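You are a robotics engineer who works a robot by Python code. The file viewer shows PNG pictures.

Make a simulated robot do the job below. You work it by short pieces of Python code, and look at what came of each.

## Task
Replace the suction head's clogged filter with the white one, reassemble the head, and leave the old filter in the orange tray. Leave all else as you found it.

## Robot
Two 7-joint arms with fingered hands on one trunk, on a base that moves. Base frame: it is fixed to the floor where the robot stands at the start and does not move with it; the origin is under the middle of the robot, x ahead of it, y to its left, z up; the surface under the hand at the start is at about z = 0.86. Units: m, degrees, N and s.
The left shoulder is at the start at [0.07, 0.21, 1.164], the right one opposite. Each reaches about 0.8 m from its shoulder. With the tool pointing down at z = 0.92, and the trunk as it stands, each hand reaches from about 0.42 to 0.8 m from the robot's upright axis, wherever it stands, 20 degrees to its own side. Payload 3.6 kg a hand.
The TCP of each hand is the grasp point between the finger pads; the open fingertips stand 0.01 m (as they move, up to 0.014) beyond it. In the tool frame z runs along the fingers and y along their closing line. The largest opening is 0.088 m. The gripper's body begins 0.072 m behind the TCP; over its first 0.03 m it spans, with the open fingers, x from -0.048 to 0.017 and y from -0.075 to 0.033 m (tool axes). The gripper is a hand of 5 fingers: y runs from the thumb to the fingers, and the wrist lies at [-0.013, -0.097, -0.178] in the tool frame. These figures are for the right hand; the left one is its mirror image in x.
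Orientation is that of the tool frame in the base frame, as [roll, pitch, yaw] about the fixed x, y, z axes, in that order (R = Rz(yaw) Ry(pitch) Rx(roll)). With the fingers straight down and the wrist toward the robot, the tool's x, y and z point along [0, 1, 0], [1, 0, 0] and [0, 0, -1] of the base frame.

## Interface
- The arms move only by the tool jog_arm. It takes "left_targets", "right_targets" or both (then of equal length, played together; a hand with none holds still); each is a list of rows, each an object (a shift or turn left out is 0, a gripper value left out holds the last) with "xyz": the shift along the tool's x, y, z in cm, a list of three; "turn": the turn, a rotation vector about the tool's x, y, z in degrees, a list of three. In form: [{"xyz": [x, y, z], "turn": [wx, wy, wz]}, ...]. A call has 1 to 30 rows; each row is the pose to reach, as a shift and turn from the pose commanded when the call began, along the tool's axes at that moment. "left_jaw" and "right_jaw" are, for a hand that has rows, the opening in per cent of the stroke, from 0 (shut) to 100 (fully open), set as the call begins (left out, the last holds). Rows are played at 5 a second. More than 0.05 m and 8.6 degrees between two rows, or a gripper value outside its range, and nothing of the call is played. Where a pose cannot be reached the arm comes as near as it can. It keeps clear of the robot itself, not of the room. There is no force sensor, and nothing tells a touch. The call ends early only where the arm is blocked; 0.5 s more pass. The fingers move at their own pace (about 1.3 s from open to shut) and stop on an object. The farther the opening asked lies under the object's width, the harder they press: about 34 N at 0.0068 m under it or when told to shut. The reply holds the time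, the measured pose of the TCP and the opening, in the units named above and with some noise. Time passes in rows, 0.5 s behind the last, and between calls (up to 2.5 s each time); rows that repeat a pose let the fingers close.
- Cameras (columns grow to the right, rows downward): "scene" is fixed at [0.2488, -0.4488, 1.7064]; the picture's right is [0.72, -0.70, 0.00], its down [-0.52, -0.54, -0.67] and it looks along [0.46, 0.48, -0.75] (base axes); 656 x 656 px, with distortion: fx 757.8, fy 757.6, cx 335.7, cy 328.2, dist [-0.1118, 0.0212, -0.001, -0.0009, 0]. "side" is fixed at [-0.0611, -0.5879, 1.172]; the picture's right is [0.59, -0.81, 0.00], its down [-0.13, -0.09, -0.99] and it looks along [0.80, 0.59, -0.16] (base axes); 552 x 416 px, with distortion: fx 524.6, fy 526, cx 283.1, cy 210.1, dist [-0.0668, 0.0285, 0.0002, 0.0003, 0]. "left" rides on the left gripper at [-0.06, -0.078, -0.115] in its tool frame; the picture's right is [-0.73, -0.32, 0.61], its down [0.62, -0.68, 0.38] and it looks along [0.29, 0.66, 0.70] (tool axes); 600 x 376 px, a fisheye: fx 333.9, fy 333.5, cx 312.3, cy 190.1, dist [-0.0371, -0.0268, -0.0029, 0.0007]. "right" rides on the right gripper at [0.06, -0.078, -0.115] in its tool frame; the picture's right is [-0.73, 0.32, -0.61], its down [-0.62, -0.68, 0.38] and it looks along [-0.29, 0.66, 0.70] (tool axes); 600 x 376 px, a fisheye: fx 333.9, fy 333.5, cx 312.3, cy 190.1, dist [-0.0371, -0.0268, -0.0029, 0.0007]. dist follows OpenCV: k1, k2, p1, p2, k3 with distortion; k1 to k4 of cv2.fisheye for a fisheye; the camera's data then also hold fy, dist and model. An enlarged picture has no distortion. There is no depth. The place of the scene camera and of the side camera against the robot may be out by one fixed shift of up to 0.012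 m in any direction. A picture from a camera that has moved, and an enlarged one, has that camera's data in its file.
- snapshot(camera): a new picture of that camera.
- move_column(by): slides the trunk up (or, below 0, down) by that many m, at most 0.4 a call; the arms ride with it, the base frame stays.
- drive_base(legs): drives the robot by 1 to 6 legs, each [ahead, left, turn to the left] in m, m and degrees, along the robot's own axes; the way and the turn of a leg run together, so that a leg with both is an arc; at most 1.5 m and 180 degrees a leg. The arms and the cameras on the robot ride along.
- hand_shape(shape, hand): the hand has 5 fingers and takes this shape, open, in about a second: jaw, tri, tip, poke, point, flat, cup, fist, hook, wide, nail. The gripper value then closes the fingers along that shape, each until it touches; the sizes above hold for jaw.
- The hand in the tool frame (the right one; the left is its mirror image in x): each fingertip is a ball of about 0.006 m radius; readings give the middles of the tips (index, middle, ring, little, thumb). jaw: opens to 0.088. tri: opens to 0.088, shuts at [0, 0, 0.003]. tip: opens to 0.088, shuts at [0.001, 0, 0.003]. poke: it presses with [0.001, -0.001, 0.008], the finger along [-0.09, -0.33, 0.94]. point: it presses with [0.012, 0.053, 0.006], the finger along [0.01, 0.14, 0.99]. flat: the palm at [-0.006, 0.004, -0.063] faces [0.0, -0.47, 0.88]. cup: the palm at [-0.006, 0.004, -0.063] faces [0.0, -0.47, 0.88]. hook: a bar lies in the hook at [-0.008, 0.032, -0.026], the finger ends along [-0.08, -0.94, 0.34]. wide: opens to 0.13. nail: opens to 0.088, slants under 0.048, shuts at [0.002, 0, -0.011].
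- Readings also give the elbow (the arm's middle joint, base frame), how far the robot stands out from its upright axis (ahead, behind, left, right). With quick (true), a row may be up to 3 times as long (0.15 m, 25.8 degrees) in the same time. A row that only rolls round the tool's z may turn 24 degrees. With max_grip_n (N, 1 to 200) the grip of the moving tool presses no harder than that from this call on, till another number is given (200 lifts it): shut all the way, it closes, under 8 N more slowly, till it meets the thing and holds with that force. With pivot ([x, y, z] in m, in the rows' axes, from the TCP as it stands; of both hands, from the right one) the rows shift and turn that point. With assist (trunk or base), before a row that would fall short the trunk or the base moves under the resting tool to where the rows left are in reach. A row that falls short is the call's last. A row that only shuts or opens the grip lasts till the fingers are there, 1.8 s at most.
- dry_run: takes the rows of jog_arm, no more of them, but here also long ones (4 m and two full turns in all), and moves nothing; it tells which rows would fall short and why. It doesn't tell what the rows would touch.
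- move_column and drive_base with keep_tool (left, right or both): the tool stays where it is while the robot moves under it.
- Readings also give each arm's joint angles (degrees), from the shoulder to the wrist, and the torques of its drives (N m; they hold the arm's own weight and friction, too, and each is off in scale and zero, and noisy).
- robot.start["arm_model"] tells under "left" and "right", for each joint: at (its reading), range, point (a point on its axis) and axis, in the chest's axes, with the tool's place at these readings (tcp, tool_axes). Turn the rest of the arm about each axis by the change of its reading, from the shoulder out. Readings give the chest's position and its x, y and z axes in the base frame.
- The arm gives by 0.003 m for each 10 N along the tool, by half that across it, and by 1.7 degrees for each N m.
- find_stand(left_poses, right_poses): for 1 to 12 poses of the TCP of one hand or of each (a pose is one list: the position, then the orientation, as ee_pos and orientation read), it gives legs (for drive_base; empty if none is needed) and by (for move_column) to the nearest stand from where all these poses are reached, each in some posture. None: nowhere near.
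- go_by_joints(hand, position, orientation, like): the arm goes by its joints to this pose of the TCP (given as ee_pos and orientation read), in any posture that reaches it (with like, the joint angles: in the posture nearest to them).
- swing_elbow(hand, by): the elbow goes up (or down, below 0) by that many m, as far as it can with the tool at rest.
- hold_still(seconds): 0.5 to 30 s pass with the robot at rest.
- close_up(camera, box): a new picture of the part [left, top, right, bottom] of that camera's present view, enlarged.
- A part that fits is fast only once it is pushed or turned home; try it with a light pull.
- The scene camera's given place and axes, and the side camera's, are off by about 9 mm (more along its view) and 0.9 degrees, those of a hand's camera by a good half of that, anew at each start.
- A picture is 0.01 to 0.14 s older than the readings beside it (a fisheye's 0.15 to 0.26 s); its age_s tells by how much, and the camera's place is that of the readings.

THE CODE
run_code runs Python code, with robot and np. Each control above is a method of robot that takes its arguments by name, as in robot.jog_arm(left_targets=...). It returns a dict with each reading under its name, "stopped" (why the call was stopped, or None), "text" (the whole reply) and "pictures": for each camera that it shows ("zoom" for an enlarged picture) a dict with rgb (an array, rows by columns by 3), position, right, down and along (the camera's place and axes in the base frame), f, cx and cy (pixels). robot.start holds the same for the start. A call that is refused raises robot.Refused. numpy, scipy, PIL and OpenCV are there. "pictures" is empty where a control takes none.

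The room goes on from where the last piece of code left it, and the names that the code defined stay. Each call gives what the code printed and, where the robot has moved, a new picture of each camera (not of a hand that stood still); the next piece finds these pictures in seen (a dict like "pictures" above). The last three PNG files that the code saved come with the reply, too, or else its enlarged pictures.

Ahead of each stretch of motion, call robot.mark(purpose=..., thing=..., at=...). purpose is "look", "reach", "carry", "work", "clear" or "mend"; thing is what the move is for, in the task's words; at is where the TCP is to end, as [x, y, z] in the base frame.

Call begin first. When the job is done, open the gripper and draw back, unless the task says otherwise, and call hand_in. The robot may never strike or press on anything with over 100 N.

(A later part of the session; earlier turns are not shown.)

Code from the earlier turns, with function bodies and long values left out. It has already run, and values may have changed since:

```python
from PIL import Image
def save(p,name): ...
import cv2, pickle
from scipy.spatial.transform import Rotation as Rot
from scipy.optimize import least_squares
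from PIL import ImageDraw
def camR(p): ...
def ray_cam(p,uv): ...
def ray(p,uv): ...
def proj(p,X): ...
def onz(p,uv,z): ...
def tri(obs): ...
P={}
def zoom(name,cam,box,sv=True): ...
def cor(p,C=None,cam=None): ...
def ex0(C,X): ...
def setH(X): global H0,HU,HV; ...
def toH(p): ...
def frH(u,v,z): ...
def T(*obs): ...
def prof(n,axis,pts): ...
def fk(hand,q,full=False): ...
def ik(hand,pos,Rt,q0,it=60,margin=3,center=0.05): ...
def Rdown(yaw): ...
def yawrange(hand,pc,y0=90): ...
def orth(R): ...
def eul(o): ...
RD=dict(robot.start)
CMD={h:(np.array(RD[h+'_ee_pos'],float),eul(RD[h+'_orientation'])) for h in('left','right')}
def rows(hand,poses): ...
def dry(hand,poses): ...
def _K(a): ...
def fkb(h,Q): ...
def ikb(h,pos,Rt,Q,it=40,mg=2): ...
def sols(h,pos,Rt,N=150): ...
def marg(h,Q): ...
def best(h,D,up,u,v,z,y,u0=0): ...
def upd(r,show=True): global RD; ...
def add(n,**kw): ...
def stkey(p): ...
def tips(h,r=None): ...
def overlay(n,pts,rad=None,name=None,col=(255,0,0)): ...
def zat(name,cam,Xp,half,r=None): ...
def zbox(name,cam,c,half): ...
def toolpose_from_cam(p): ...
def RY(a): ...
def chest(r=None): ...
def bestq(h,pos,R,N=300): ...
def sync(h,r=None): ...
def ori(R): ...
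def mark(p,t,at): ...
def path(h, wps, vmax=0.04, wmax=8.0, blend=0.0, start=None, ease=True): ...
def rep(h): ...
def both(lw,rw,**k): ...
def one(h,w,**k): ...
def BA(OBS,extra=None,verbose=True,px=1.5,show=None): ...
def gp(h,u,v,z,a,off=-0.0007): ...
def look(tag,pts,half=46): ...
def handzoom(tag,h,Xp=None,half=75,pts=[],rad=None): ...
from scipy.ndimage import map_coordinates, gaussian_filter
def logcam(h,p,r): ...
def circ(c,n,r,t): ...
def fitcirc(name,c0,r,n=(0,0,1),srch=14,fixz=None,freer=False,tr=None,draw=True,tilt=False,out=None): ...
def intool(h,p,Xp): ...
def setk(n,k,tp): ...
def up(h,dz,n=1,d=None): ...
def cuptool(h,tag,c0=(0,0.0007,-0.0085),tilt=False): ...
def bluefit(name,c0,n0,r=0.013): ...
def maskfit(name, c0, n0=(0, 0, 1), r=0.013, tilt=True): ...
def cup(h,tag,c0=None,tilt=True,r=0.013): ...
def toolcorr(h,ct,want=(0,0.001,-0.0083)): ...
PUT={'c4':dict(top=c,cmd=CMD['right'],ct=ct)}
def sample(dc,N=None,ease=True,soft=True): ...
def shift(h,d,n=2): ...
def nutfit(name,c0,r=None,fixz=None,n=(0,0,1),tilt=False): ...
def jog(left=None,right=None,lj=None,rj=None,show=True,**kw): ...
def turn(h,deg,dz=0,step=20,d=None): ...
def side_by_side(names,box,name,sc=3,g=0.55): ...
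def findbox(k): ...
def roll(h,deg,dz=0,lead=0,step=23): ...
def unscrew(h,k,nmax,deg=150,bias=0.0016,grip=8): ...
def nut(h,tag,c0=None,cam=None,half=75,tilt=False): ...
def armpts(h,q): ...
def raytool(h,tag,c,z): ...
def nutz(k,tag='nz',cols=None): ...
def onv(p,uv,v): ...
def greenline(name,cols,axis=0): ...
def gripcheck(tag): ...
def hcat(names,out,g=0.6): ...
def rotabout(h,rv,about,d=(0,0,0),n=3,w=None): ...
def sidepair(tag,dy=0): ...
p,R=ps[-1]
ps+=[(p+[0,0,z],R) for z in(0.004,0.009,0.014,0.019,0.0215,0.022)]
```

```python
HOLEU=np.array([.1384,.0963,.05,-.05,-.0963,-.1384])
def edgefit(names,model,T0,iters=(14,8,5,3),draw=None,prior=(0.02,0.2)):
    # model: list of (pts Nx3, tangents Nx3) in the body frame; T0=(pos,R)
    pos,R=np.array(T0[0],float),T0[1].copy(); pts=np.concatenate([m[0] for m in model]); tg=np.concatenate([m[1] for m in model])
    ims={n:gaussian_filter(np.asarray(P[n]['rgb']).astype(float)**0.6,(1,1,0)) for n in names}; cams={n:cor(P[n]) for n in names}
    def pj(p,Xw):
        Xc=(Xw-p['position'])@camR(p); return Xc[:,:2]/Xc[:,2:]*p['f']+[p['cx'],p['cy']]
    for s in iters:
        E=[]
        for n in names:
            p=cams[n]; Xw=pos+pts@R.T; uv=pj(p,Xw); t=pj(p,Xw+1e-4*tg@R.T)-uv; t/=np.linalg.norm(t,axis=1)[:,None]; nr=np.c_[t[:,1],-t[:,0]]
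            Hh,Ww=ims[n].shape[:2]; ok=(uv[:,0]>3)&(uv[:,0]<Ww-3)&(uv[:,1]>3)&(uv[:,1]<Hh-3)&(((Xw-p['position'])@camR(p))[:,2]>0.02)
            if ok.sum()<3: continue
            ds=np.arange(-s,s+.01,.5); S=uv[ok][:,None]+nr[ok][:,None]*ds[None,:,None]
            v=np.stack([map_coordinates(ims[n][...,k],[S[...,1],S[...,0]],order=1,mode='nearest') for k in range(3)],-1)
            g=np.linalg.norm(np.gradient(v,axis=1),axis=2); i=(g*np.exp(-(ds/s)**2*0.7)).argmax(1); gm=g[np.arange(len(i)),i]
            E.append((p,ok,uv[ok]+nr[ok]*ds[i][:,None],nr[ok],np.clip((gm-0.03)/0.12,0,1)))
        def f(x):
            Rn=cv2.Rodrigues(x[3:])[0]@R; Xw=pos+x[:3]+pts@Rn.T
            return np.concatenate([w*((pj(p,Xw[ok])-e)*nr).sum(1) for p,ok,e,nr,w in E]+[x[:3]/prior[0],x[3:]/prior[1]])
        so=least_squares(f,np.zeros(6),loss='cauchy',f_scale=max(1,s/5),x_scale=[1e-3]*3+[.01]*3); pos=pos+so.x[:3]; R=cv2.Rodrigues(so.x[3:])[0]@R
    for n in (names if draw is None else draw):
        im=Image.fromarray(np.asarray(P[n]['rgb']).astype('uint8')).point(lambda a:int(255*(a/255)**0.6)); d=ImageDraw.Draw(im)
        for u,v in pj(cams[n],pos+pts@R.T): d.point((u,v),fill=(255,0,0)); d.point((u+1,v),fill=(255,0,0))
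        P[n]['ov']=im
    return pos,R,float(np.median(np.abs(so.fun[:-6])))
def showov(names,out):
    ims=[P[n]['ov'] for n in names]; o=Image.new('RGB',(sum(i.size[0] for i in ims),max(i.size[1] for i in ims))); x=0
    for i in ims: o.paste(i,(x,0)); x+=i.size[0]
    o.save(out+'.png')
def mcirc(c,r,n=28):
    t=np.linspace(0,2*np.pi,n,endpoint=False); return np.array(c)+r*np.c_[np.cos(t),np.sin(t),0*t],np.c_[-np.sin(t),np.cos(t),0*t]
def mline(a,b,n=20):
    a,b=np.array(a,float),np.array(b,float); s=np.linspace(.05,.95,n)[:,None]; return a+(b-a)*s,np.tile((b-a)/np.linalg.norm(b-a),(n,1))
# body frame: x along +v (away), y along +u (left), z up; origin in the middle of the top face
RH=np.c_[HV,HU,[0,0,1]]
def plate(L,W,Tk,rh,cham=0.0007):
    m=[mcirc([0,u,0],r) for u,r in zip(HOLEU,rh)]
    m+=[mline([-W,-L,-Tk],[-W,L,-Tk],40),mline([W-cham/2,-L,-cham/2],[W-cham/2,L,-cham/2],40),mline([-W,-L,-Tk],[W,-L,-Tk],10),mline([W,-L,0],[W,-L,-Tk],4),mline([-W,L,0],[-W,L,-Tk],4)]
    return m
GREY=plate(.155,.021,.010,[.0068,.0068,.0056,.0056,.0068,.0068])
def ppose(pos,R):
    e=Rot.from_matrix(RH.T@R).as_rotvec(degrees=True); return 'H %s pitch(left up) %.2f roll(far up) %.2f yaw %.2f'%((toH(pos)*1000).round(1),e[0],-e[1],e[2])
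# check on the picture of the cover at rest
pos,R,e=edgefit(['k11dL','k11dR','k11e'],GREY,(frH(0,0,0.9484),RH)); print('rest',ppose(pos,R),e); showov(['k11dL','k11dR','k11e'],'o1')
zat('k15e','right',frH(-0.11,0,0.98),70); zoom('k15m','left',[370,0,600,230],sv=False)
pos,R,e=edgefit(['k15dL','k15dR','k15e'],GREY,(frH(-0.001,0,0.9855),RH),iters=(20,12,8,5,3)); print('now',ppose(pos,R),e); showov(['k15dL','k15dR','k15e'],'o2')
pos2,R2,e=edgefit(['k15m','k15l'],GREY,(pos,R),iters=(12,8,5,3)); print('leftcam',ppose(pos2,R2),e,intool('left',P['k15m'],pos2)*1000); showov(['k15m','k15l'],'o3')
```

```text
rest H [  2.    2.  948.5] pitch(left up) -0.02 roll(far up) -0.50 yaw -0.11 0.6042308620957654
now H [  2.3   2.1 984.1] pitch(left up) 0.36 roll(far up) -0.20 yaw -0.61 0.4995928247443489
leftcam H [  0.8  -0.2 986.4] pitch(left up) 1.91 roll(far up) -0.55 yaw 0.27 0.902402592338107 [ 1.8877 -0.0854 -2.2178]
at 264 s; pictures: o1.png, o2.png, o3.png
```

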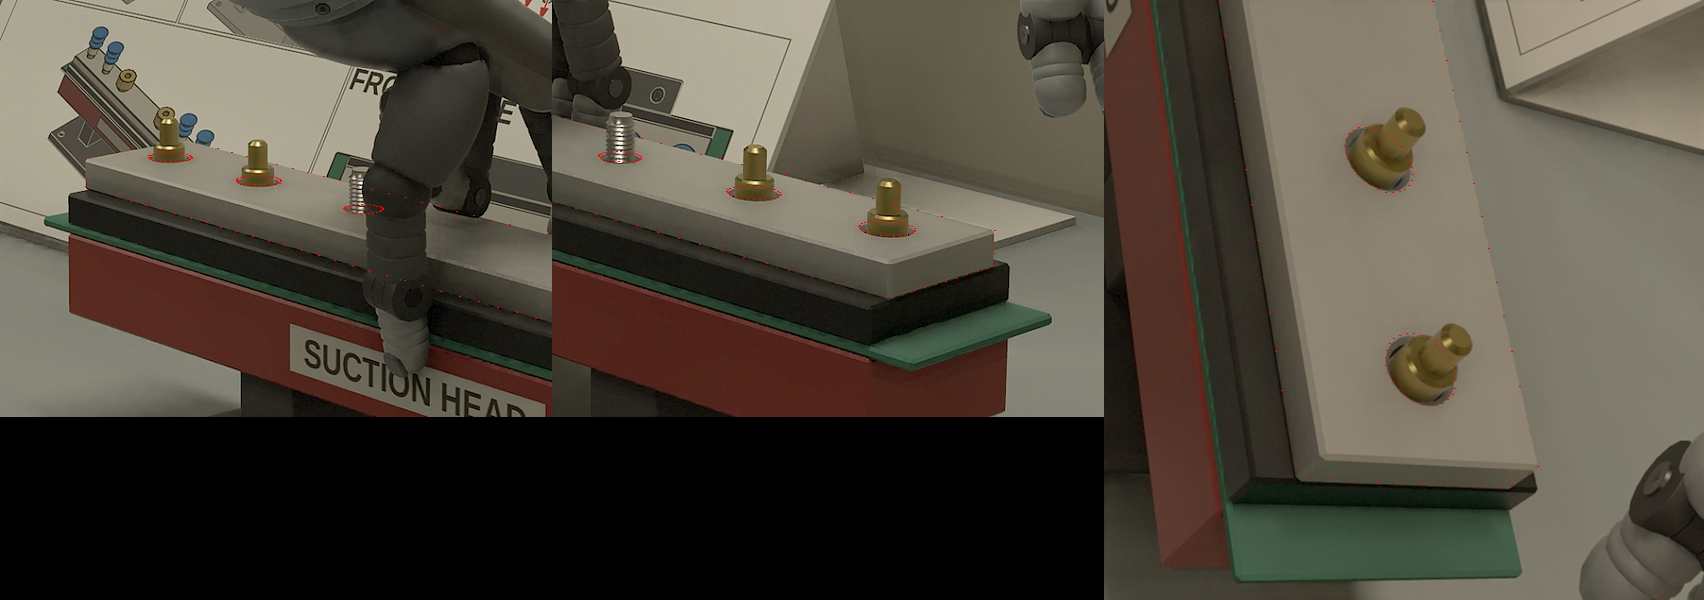

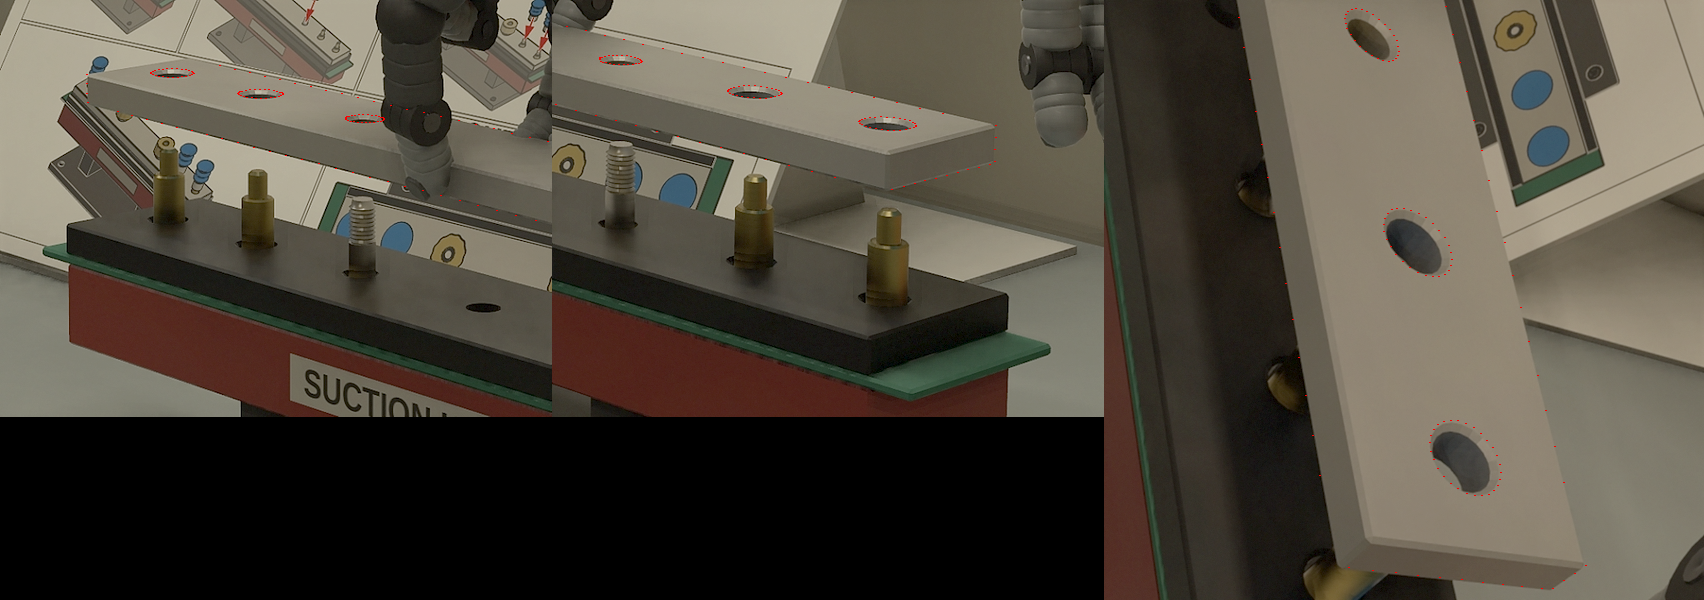

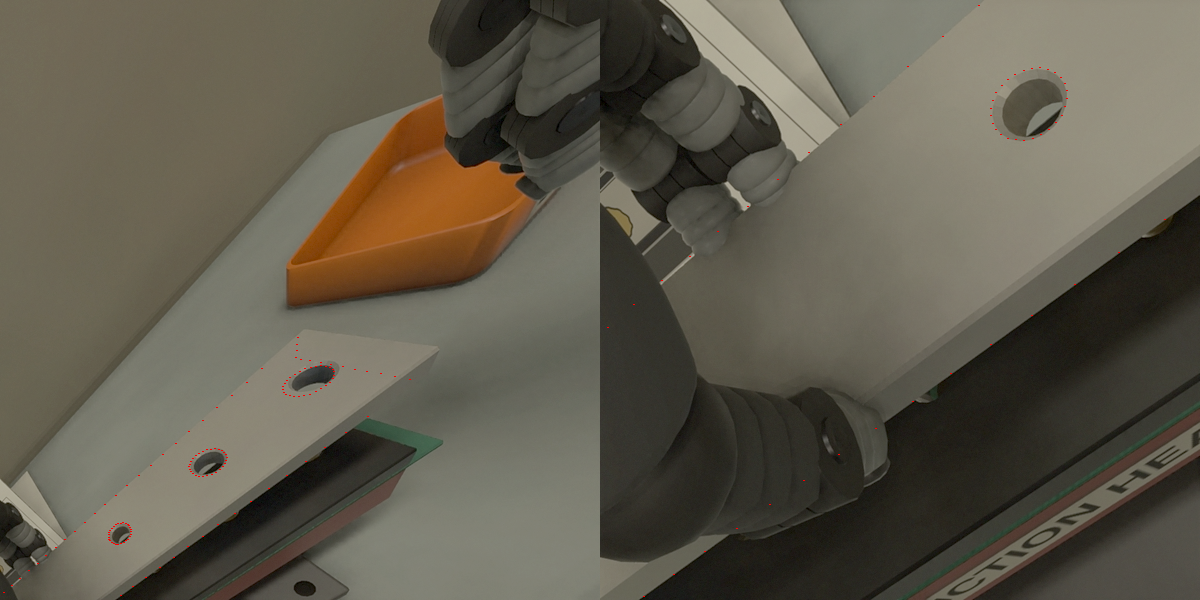

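```python
pL,RL=CMD['left']; Rg=Rot.from_rotvec(-HV*0.35+np.array([0,0,0.4]),degrees=True).as_matrix()@RL
REST=(0.320,-0.180)
tg=frH(*REST,0.892)
L=sample(path('left',[(frH(0.02,-0.02,0.997),Rg),(frH(*REST,0.975),Rg),(tg,Rg)],vmax=0.025,blend=[0.012,0.06]))
print(len(L),dry('left',L)['text'][:60])
mark('carry','grey cover plate',frH(*REST,0.881))
jog(left=L); print(RD['left_fingertips'])
def restviews(tag):
    zoom(tag+'s','scene',[150,250,350,450],sv=False); zoom(tag+'d','side',[130,250,260,348],sv=False)
restviews('k16')
pos,R,e=edgefit(['k16s','k16d'],GREY,(CMD['left'][0]+[0,0,0.0003],RH),iters=(20,12,8,5,3)); print('now',ppose(pos,R),e); showov(['k16s','k16d'],'o1')
```

```text
20 every row is in reach
left fingertips at the last pose, as n
left H [ 322.2 -180.2  890.3] err [ 2.2 -0.2 -1.7] rot [-0.1  0.1 -0. ] w 0.0292 q [80.3, 83.3, -128.9, 125.6, 7.0, -42.4, 88.6] tq [4.89, 0.96, 5.21, 1.42, -0.6, -0.07, 0.16]
[[-0.0072, 0.0206, 0.0028], [0.0071, 0.0216, 0.0031], [0.0207, -0.0044, -0.0548], [0.0314, -0.0043, -0.0601], [0.0002, -0.022, 0.0019]]
now H [ 325.1 -179.6  890.9] pitch(left up) 0.14 roll(far up) -0.90 yaw -0.25 0.542483136252266
at 269 s; pictures: scene, left, side, o1.png
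```

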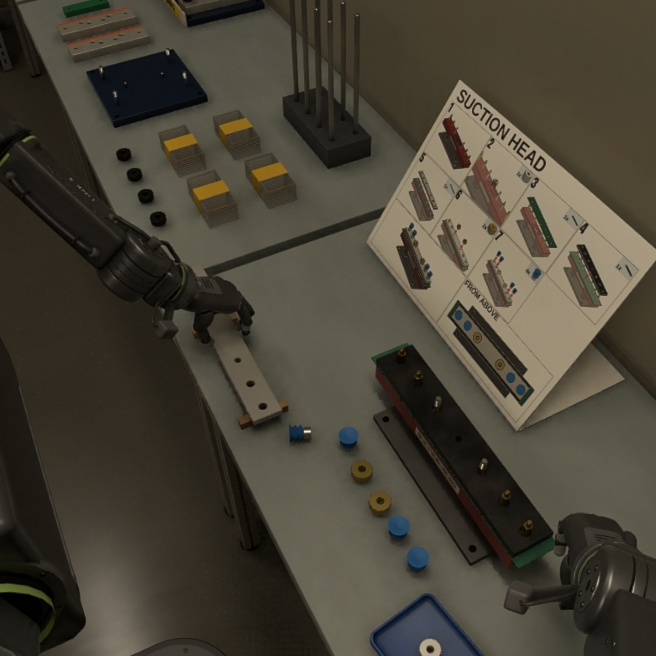

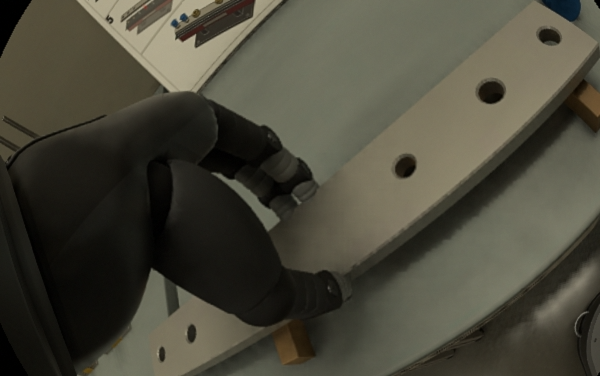

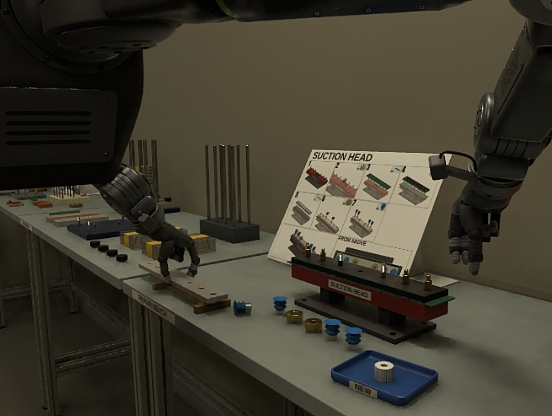

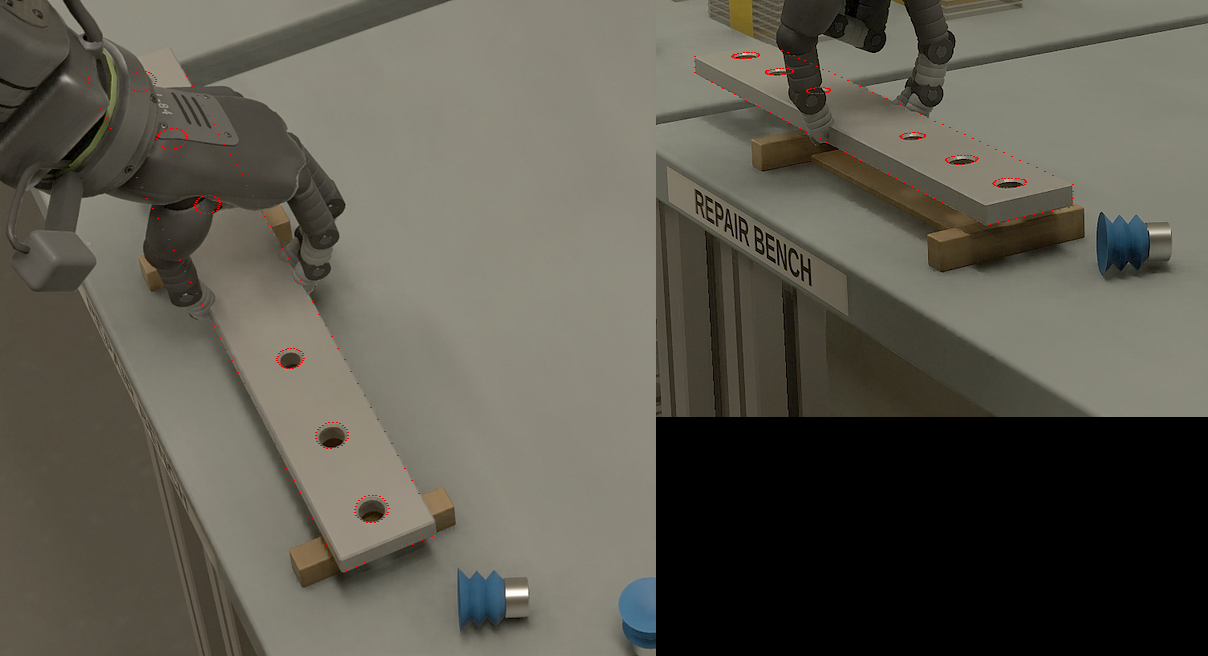

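```python
d=-HU*0.004+np.array([0,0,-0.0096])
mark('carry','grey cover plate',CMD['left'][0]+d)
jog(left=shift('left',d,5))
restviews('k17')
pos,R,e=edgefit(['k17s','k17d'],GREY,(pos+d,R),iters=(12,8,5,3)); print('now',ppose(pos,R),e)
assert pos[2]<0.8845
mark('clear','grey cover plate',CMD['left'][0])
jog(left=up('left',0),lj=72)
restviews('k18')
pos,R,e=edgefit(['k18s','k18d'],GREY,(pos,R),iters=(12,8,5,3)); print('now',ppose(pos,R),e); showov(['k18s','k18d'],'o1')
PUT['grey']=dict(pos=pos,R=R,cmd=CMD['left']); zoom('k18l','left',[250,130,450,330],sv=False)
```

```text
left H [ 315.2 -179.9  881.4] err [-0.8  0.1 -1. ] rot [-0.1  0.2 -0. ] w 0.029 q [75.4, 81.8, -125.0, 124.9, 5.6, -43.2, 90.2] tq [4.8, 2.24, 3.9, 1.17, -0.41, 0.04, 0.08]
now H [ 319.4 -178.9  883.2] pitch(left up) -0.21 roll(far up) -1.05 yaw 0.22 0.6197114242209831
left H [ 317.  -180.6  882.1] err [ 1.  -0.6 -0.3] rot [-0.1  0.1 -0. ] w 0.064 q [75.3, 81.8, -125.1, 124.9, 5.4, -43.2, 90.4] tq [4.68, 2.04, 3.99, 0.87, -0.42, 0.0, 0.09]
now H [ 319.5 -179.2  883.4] pitch(left up) -0.07 roll(far up) -0.56 yaw 0.31 0.5713308229368048
at 272 s; pictures: scene, left, side, o1.png
```

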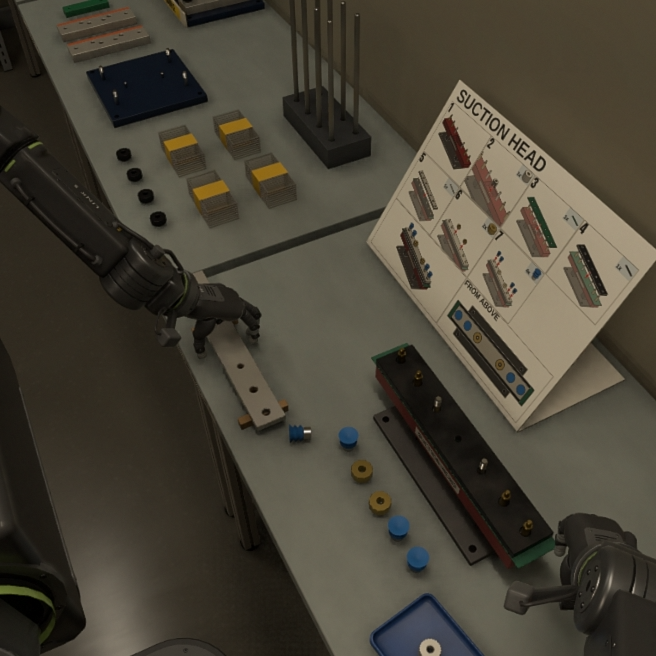

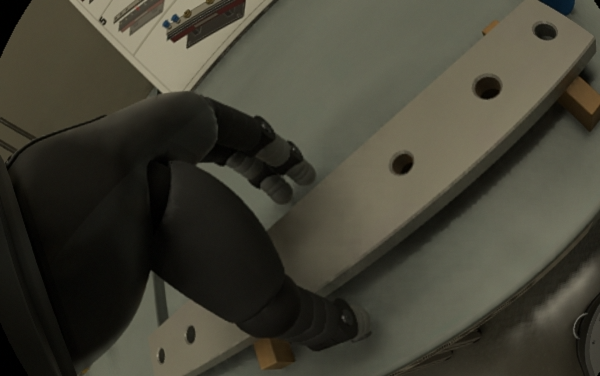

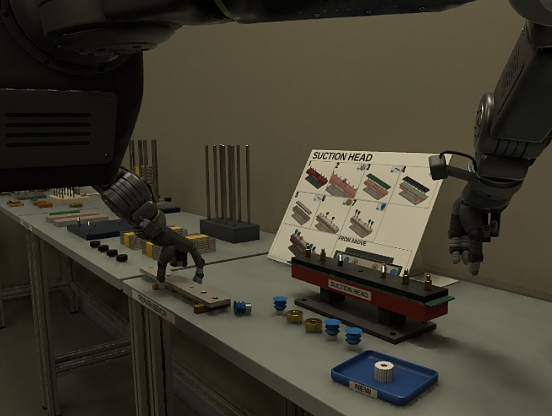

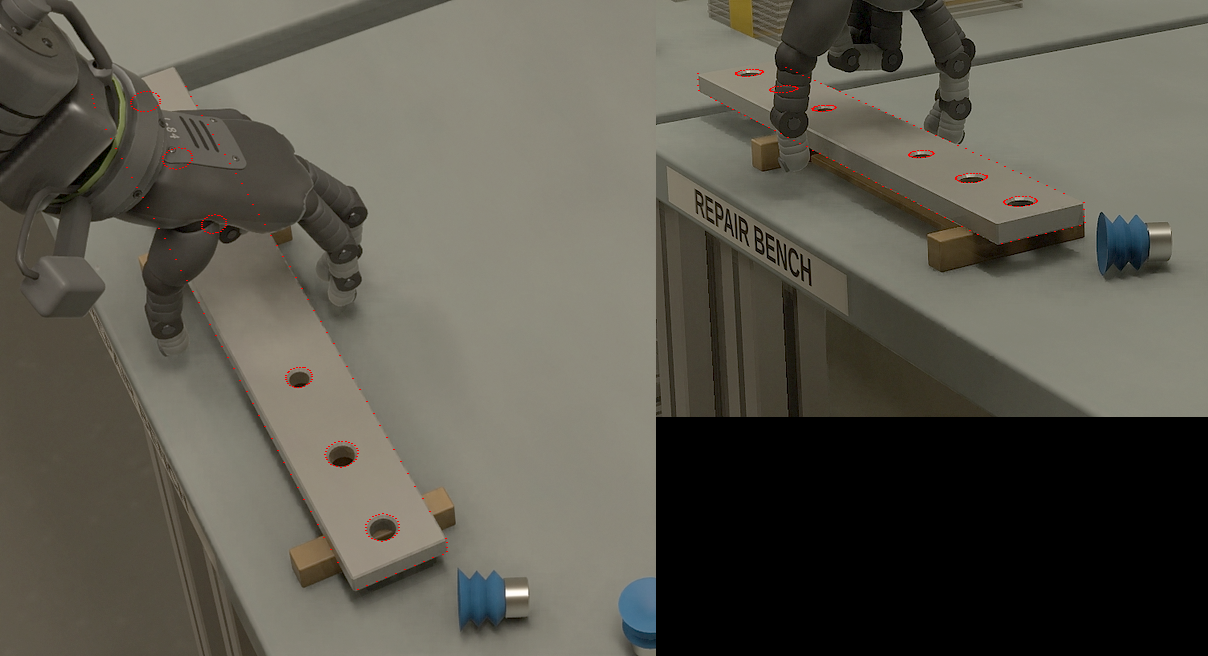

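```python
pL,RL=CMD['left']; tg=frH(0.0002,0.0005,0.9312)
L=sample(path('left',[(np.r_[pL[:2],0.95],RY(0)),(frH(0.0,-0.005,1.0),RY(0)),(tg+[0,0,0.012],RY(0))],vmax=0.04,blend=[0.04,0.03]),soft=False)+[(tg+[0,0,z],RY(0)) for z in(0.004,0.0002,0)]
print(len(L))
mark('reach','black plate',tg)
jog(left=L,lj=76); print(RD['left_fingertips'])
gripcheck('b1')
```

```text
16
left H [  1.2   0.3 930.9] err [ 1.  -0.2 -0.3] rot [ 0.1 -0.2 -0.1] w 0.0672 q [79.1, 19.2, -108.1, 91.1, 38.0, -65.1, 92.5] tq [13.51, -0.04, 5.49, -0.15, -0.58, -0.01, 0.11]
[[-0.0084, 0.0391, 0.0044], [0.0072, 0.0382, 0.0034], [0.0209, -0.0064, -0.0478], [0.0308, -0.0073, -0.0519], [-0.0004, -0.0402, 0.0016]]
[array([ -7.3,  39.4, 926.6]), array([  8.3,  38.5, 927.7]), array([  0.8, -39.9, 929.2])]
at 277 s; pictures: scene, left, side, b1d.png, b1r.png, b1l.png
```

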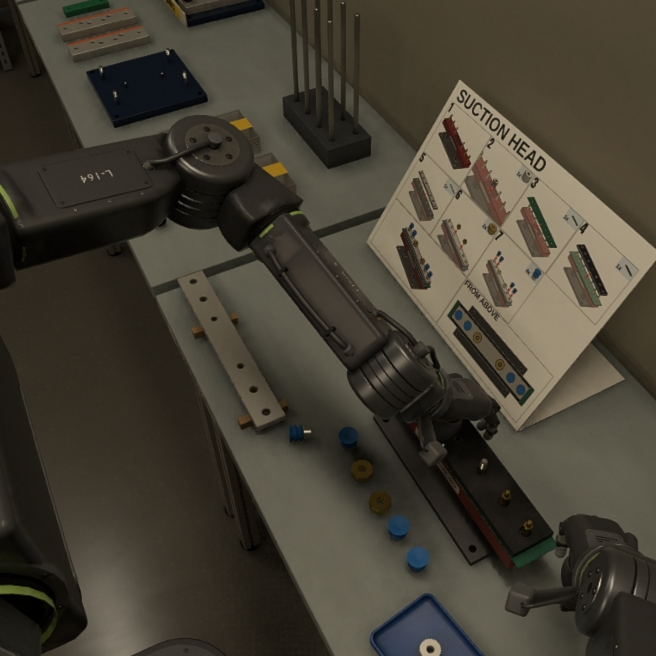

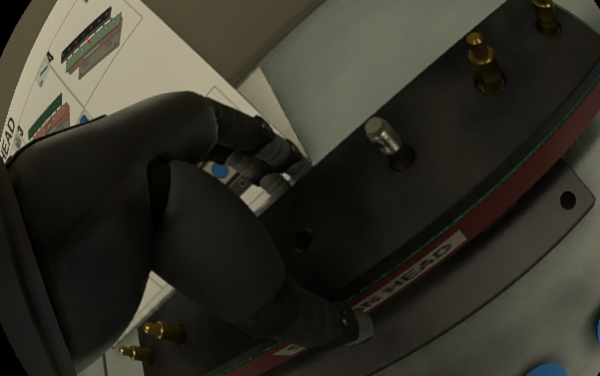

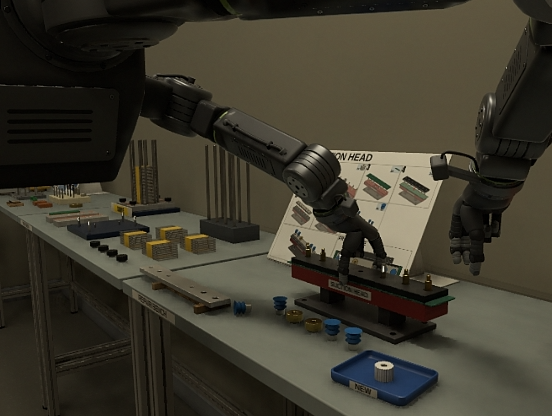

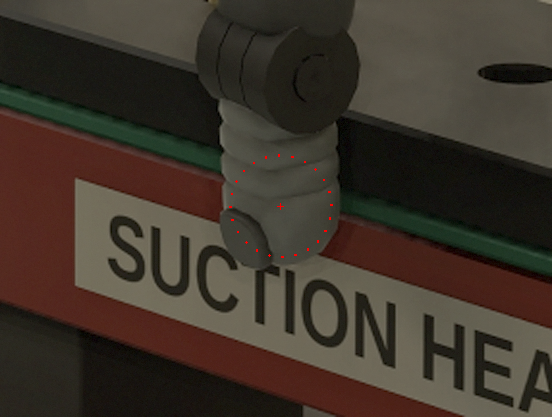

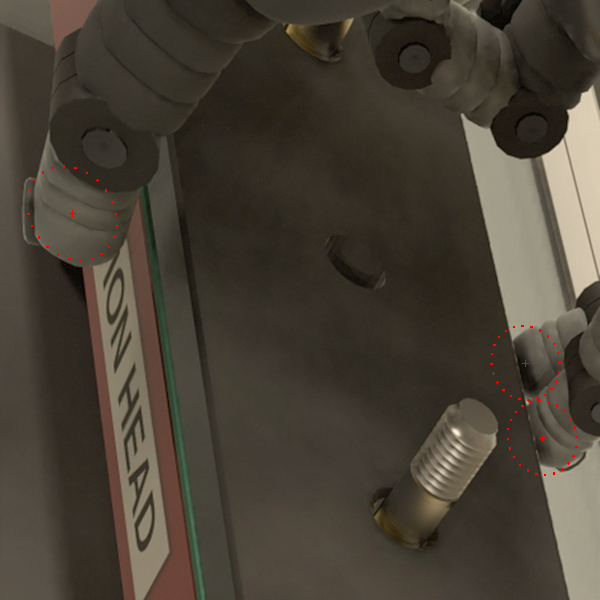

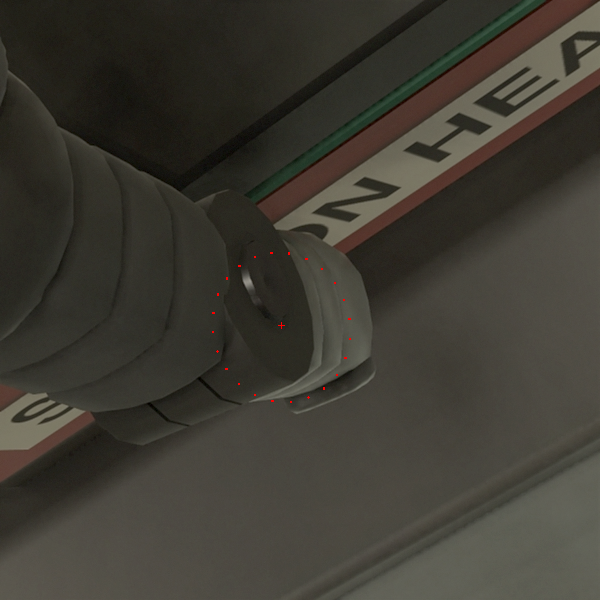

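```python
x,e=T(('b1d',283,208),('b1r',82,220)); print(toH(x)*1000,e)
sidepair('b1')
mark('reach','black plate',CMD['left'][0])
jog(left=up('left',0),lj=38,max_grip_n=26); print(RD['left_fingertips'])
zat('b2d0','side',tips('left')[4],20); overlay('b2d0',[])
mark('carry','black plate',CMD['left'][0]+[0,0,0.011])
jog(left=shift('left',[0,0,0.011],7)); print(RD['left_fingertips'])
sidepair('b2'); zat('b2d','side',tips('left')[4],20); overlay('b2d',[])
```

```text
[  1.9052 -38.2673 928.1983] [0.00026381628267046743, 0.00026381628267030757]
left H [  0.7   0.7 933.5] err [0.5 0.2 2.3] rot [ 0.1 -0.3 -0.3] w 0.0378 q [79.3, 19.2, -108.1, 91.2, 38.1, -65.1, 92.3] tq [10.89, 0.98, 3.87, -0.86, -0.28, -0.28, 0.05]
[[-0.0071, 0.0279, 0.003], [0.0089, 0.0274, 0.0024], [0.0203, -0.0059, -0.0519], [0.0297, -0.0062, -0.0565], [0.0, -0.0277, 0.0028]]
left H [  1.6  -0.4 941.2] err [ 1.4 -0.9 -1. ] rot [ 0.   0.1 -0. ] w 0.0376 q [79.9, 19.8, -107.3, 92.3, 39.0, -65.8, 92.0] tq [14.21, 0.02, 6.72, -0.09, -0.83, -0.12, 0.11]
[[-0.0095, 0.0288, 0.0031], [0.0069, 0.0276, 0.0032], [0.0218, -0.0046, -0.0552], [0.0305, -0.0041, -0.0594], [0.0, -0.0277, 0.0028]]
at 280 s; pictures: scene, left, side, b2d0.png, cmp.png, b2d.png
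```

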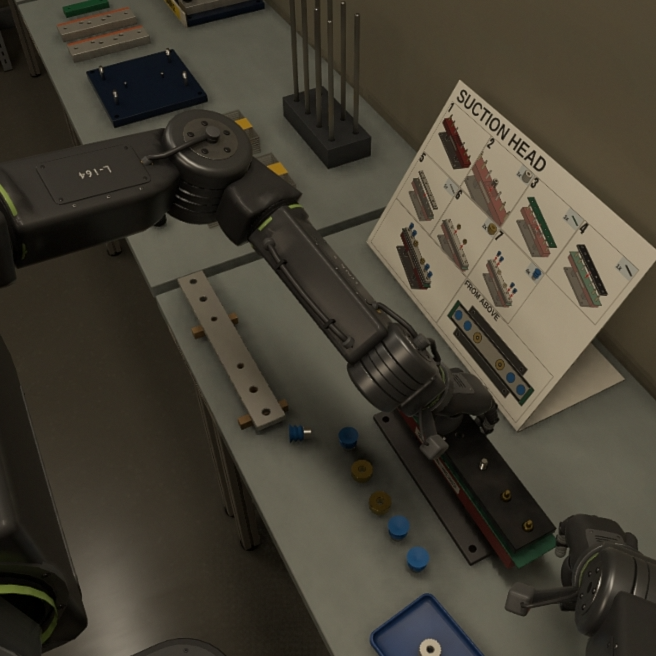

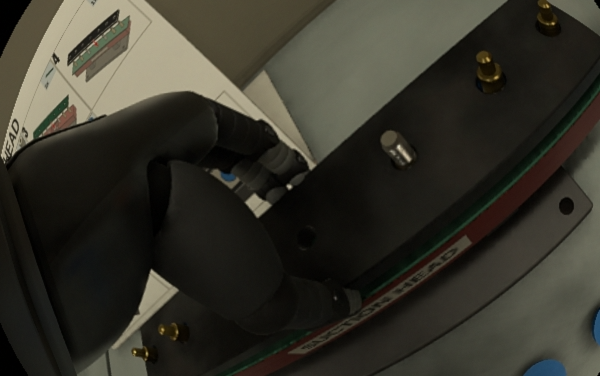

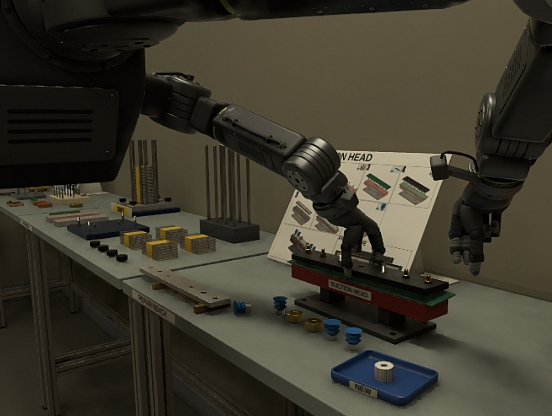

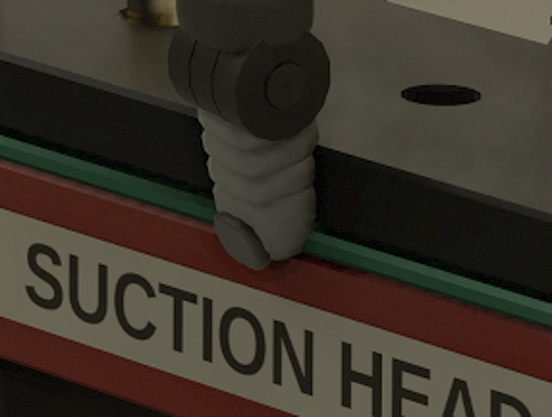

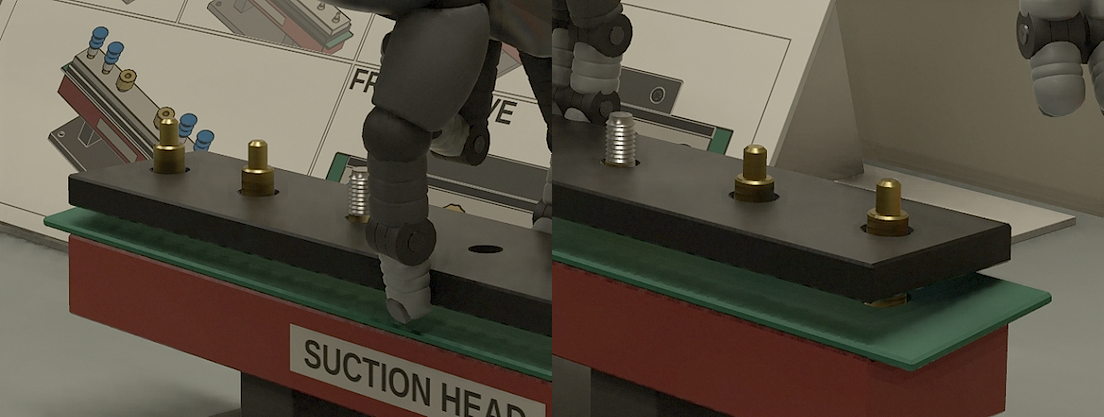

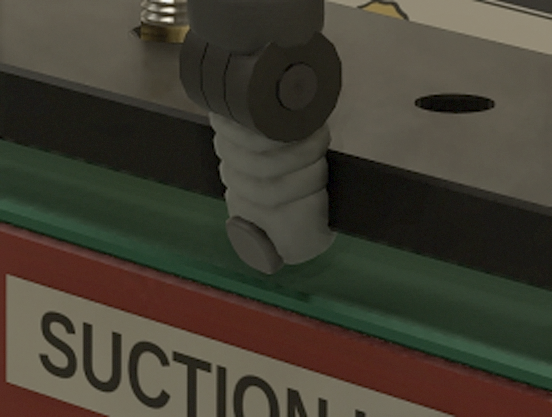

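```python
mark('carry','black plate',CMD['left'][0]+[0,0,0.012])
ps=rotabout('left',HV*0.7,CMD['left'][0]-[0,0,0.003],d=np.array([0,0,0.012]),n=6)
jog(left=ps); print(RD['left_fingertips'])
sidepair('b3'); zat('b3d','side',tips('left')[4],20); overlay('b3d',[]); zat('b3e','right',frH(-0.11,0,0.95),70); overlay('b3e',[])
```

```text
left H [ -0.8  -0.9 953. ] err [-0.9 -1.4 -1.2] rot [-0.3 -0.  -0. ] w 0.0378 q [80.9, 20.0, -106.7, 93.5, 39.9, -67.3, 91.5] tq [14.72, -0.12, 6.69, -0.14, -0.63, -0.08, 0.11]
[[-0.0069, 0.0281, 0.0031], [0.0073, 0.0281, 0.0026], [0.0218, -0.0046, -0.0552], [0.0305, -0.0041, -0.0594], [0.0, -0.0277, 0.0028]]
at 281 s; pictures: scene, left, side, cmp.png, b3d.png, b3e.png
```

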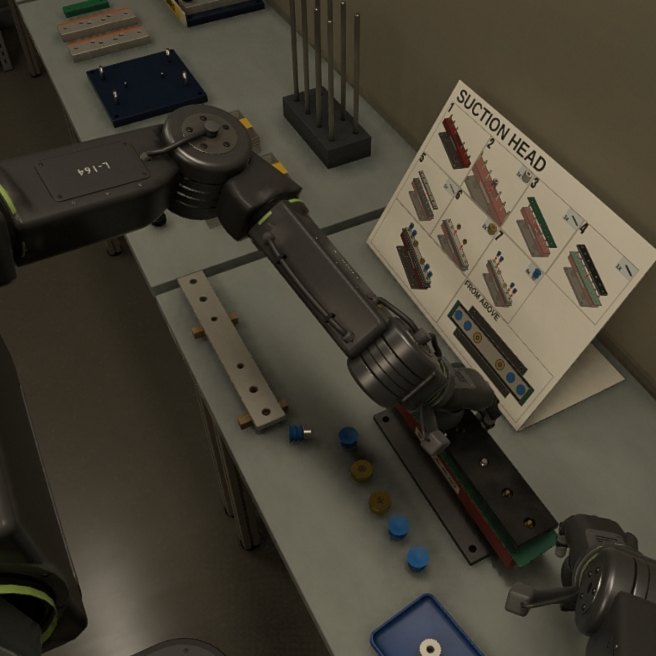

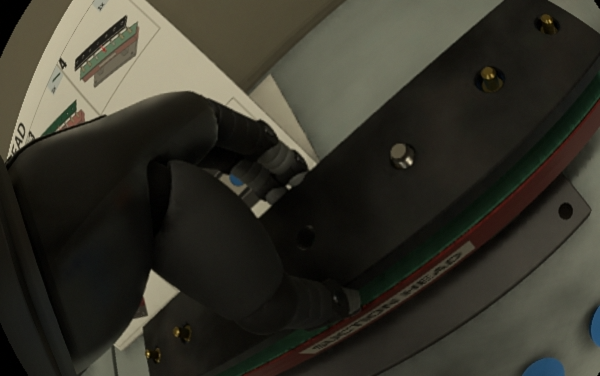

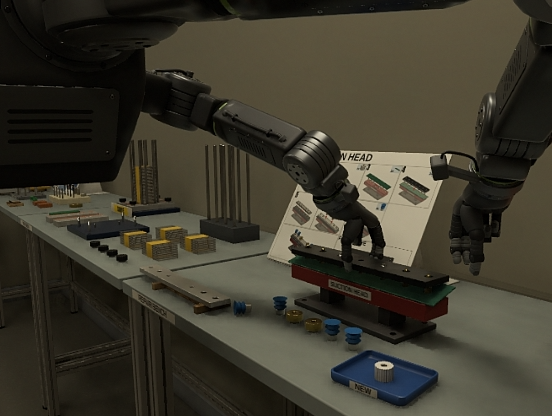

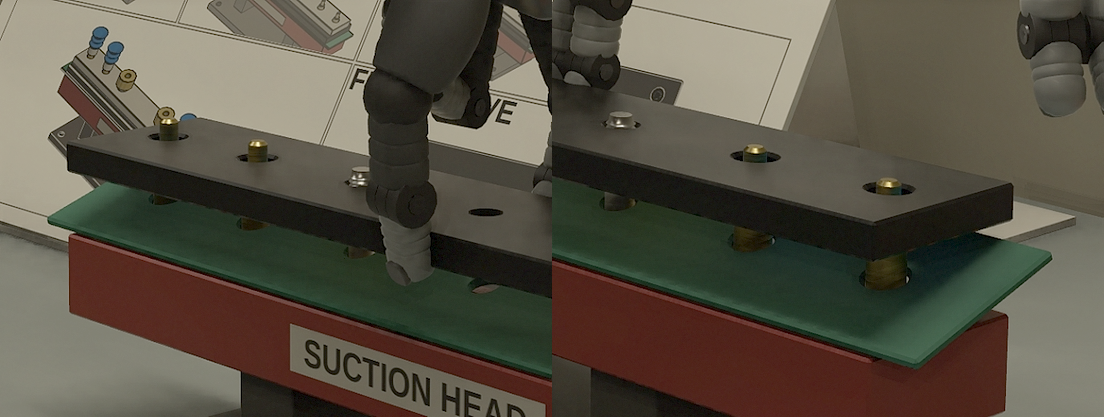

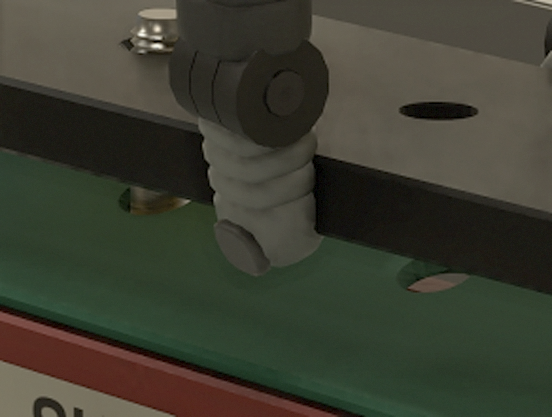

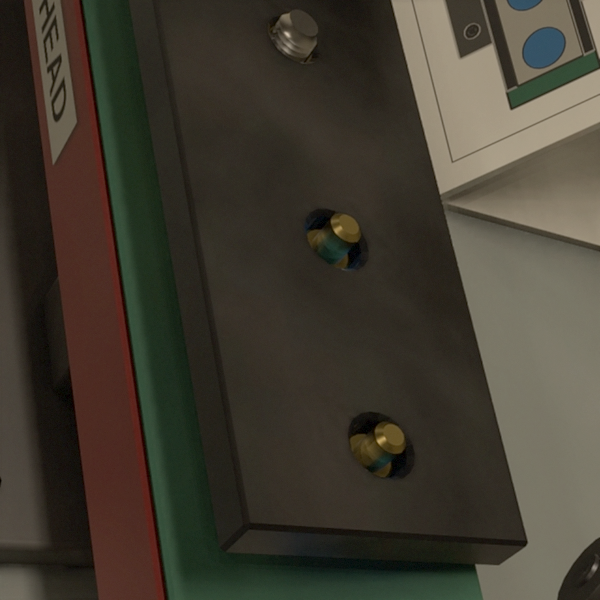

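```python
mark('carry','black plate',CMD['left'][0]+[0,0,0.009])
jog(left=shift('left',[0,0,0.009],6)); print(RD['left_fingertips'])
sidepair('b4'); zat('b4d','side',tips('left')[4],20); overlay('b4d',[]); zat('b4e','right',frH(-0.11,0,0.95),70); overlay('b4e',[])
```

```text
left H [  0.3  -1.1 963.1] err [ 0.2 -1.6 -0.1] rot [-0.3 -0.  -0. ] w 0.0377 q [82.5, 20.2, -107.0, 94.4, 41.2, -67.6, 91.6] tq [14.66, 0.08, 6.4, -0.27, -0.65, -0.04, 0.14]
[[-0.0069, 0.0281, 0.0031], [0.0083, 0.0273, 0.0032], [0.0218, -0.0046, -0.0552], [0.0305, -0.0041, -0.0594], [0.0, -0.0277, 0.0028]]
at 283 s; pictures: scene, left, side, cmp.png, b4d.png, b4e.png
```

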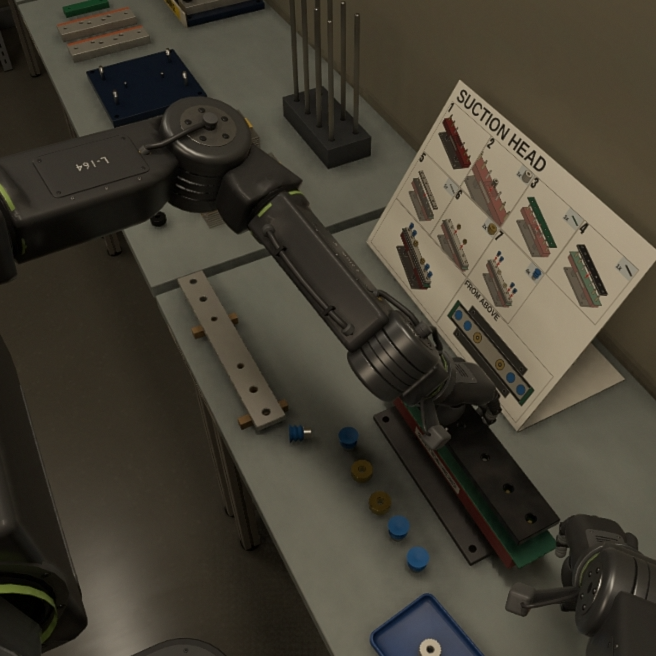

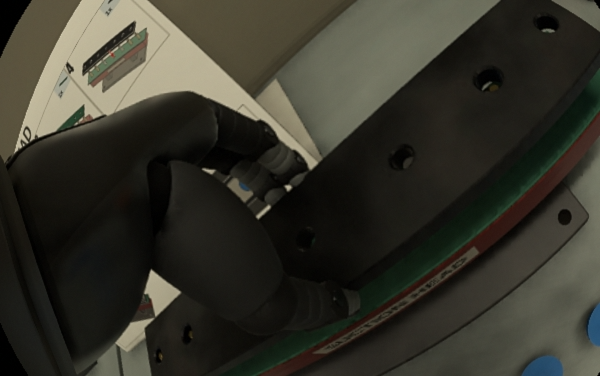

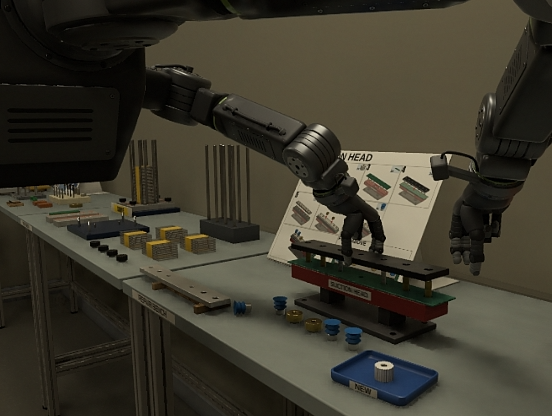

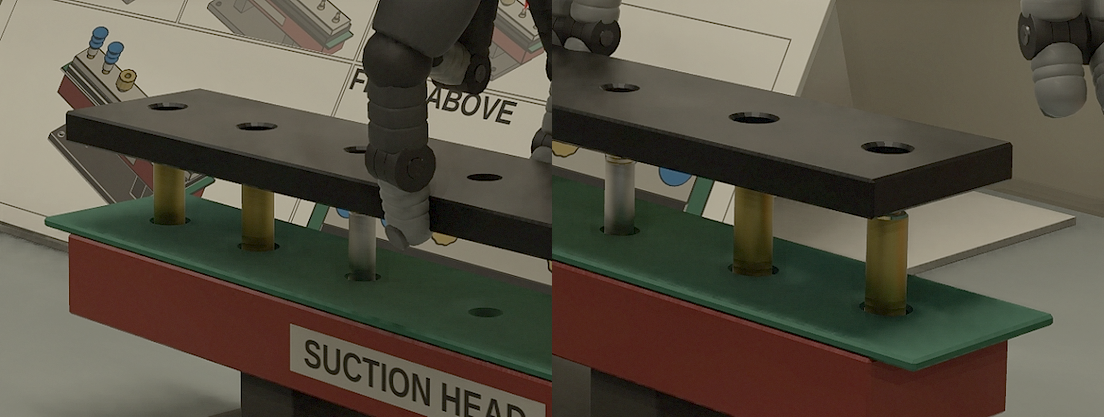

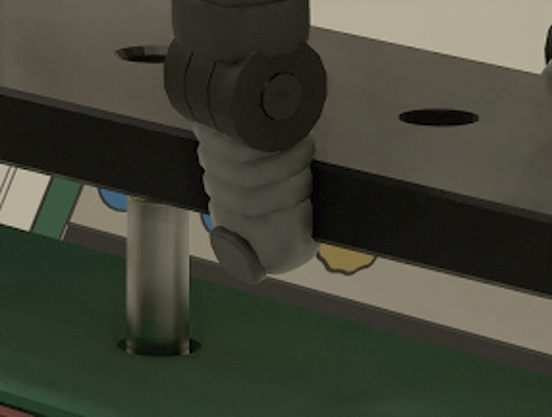

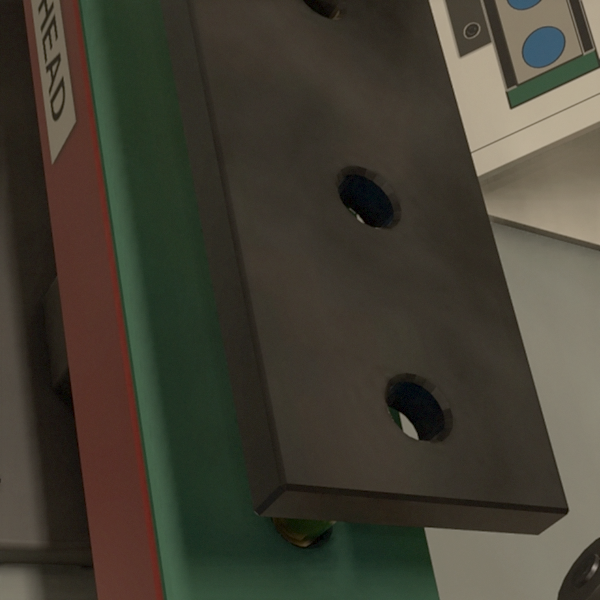

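```python
BLACK=plate(.155,.0275,.010,[.0068,.0068,.0056,.0056,.0068,.0068])+[mcirc([0,0,0],0.0045)]
zat('b1e','right',frH(-0.11,0,0.95),70) if False else None
pos,R,e=edgefit(['b1dL','b1dR'],BLACK,(frH(0,0,0.9384),RH)); print('rest',ppose(pos,R),e)
pos,R,e=edgefit(['b4dL','b4dR','b4e'],BLACK,(frH(0.001,0,0.969),RH),iters=(20,12,8,5,3)); print('now',ppose(pos,R),e); showov(['b4dL','b4dR','b4e'],'o2')
print(toH(CMD['left'][0]))
```

```text
rest H [  4.4   4.1 937.3] pitch(left up) 0.14 roll(far up) 0.63 yaw 0.29 0.4726042084846992
now H [  1.5   0.8 967.6] pitch(left up) -0.94 roll(far up) 0.06 yaw -0.01 0.510337962739638
[0.0002 0.0005 0.9632]
at 283 s; pictures: o2.png
```

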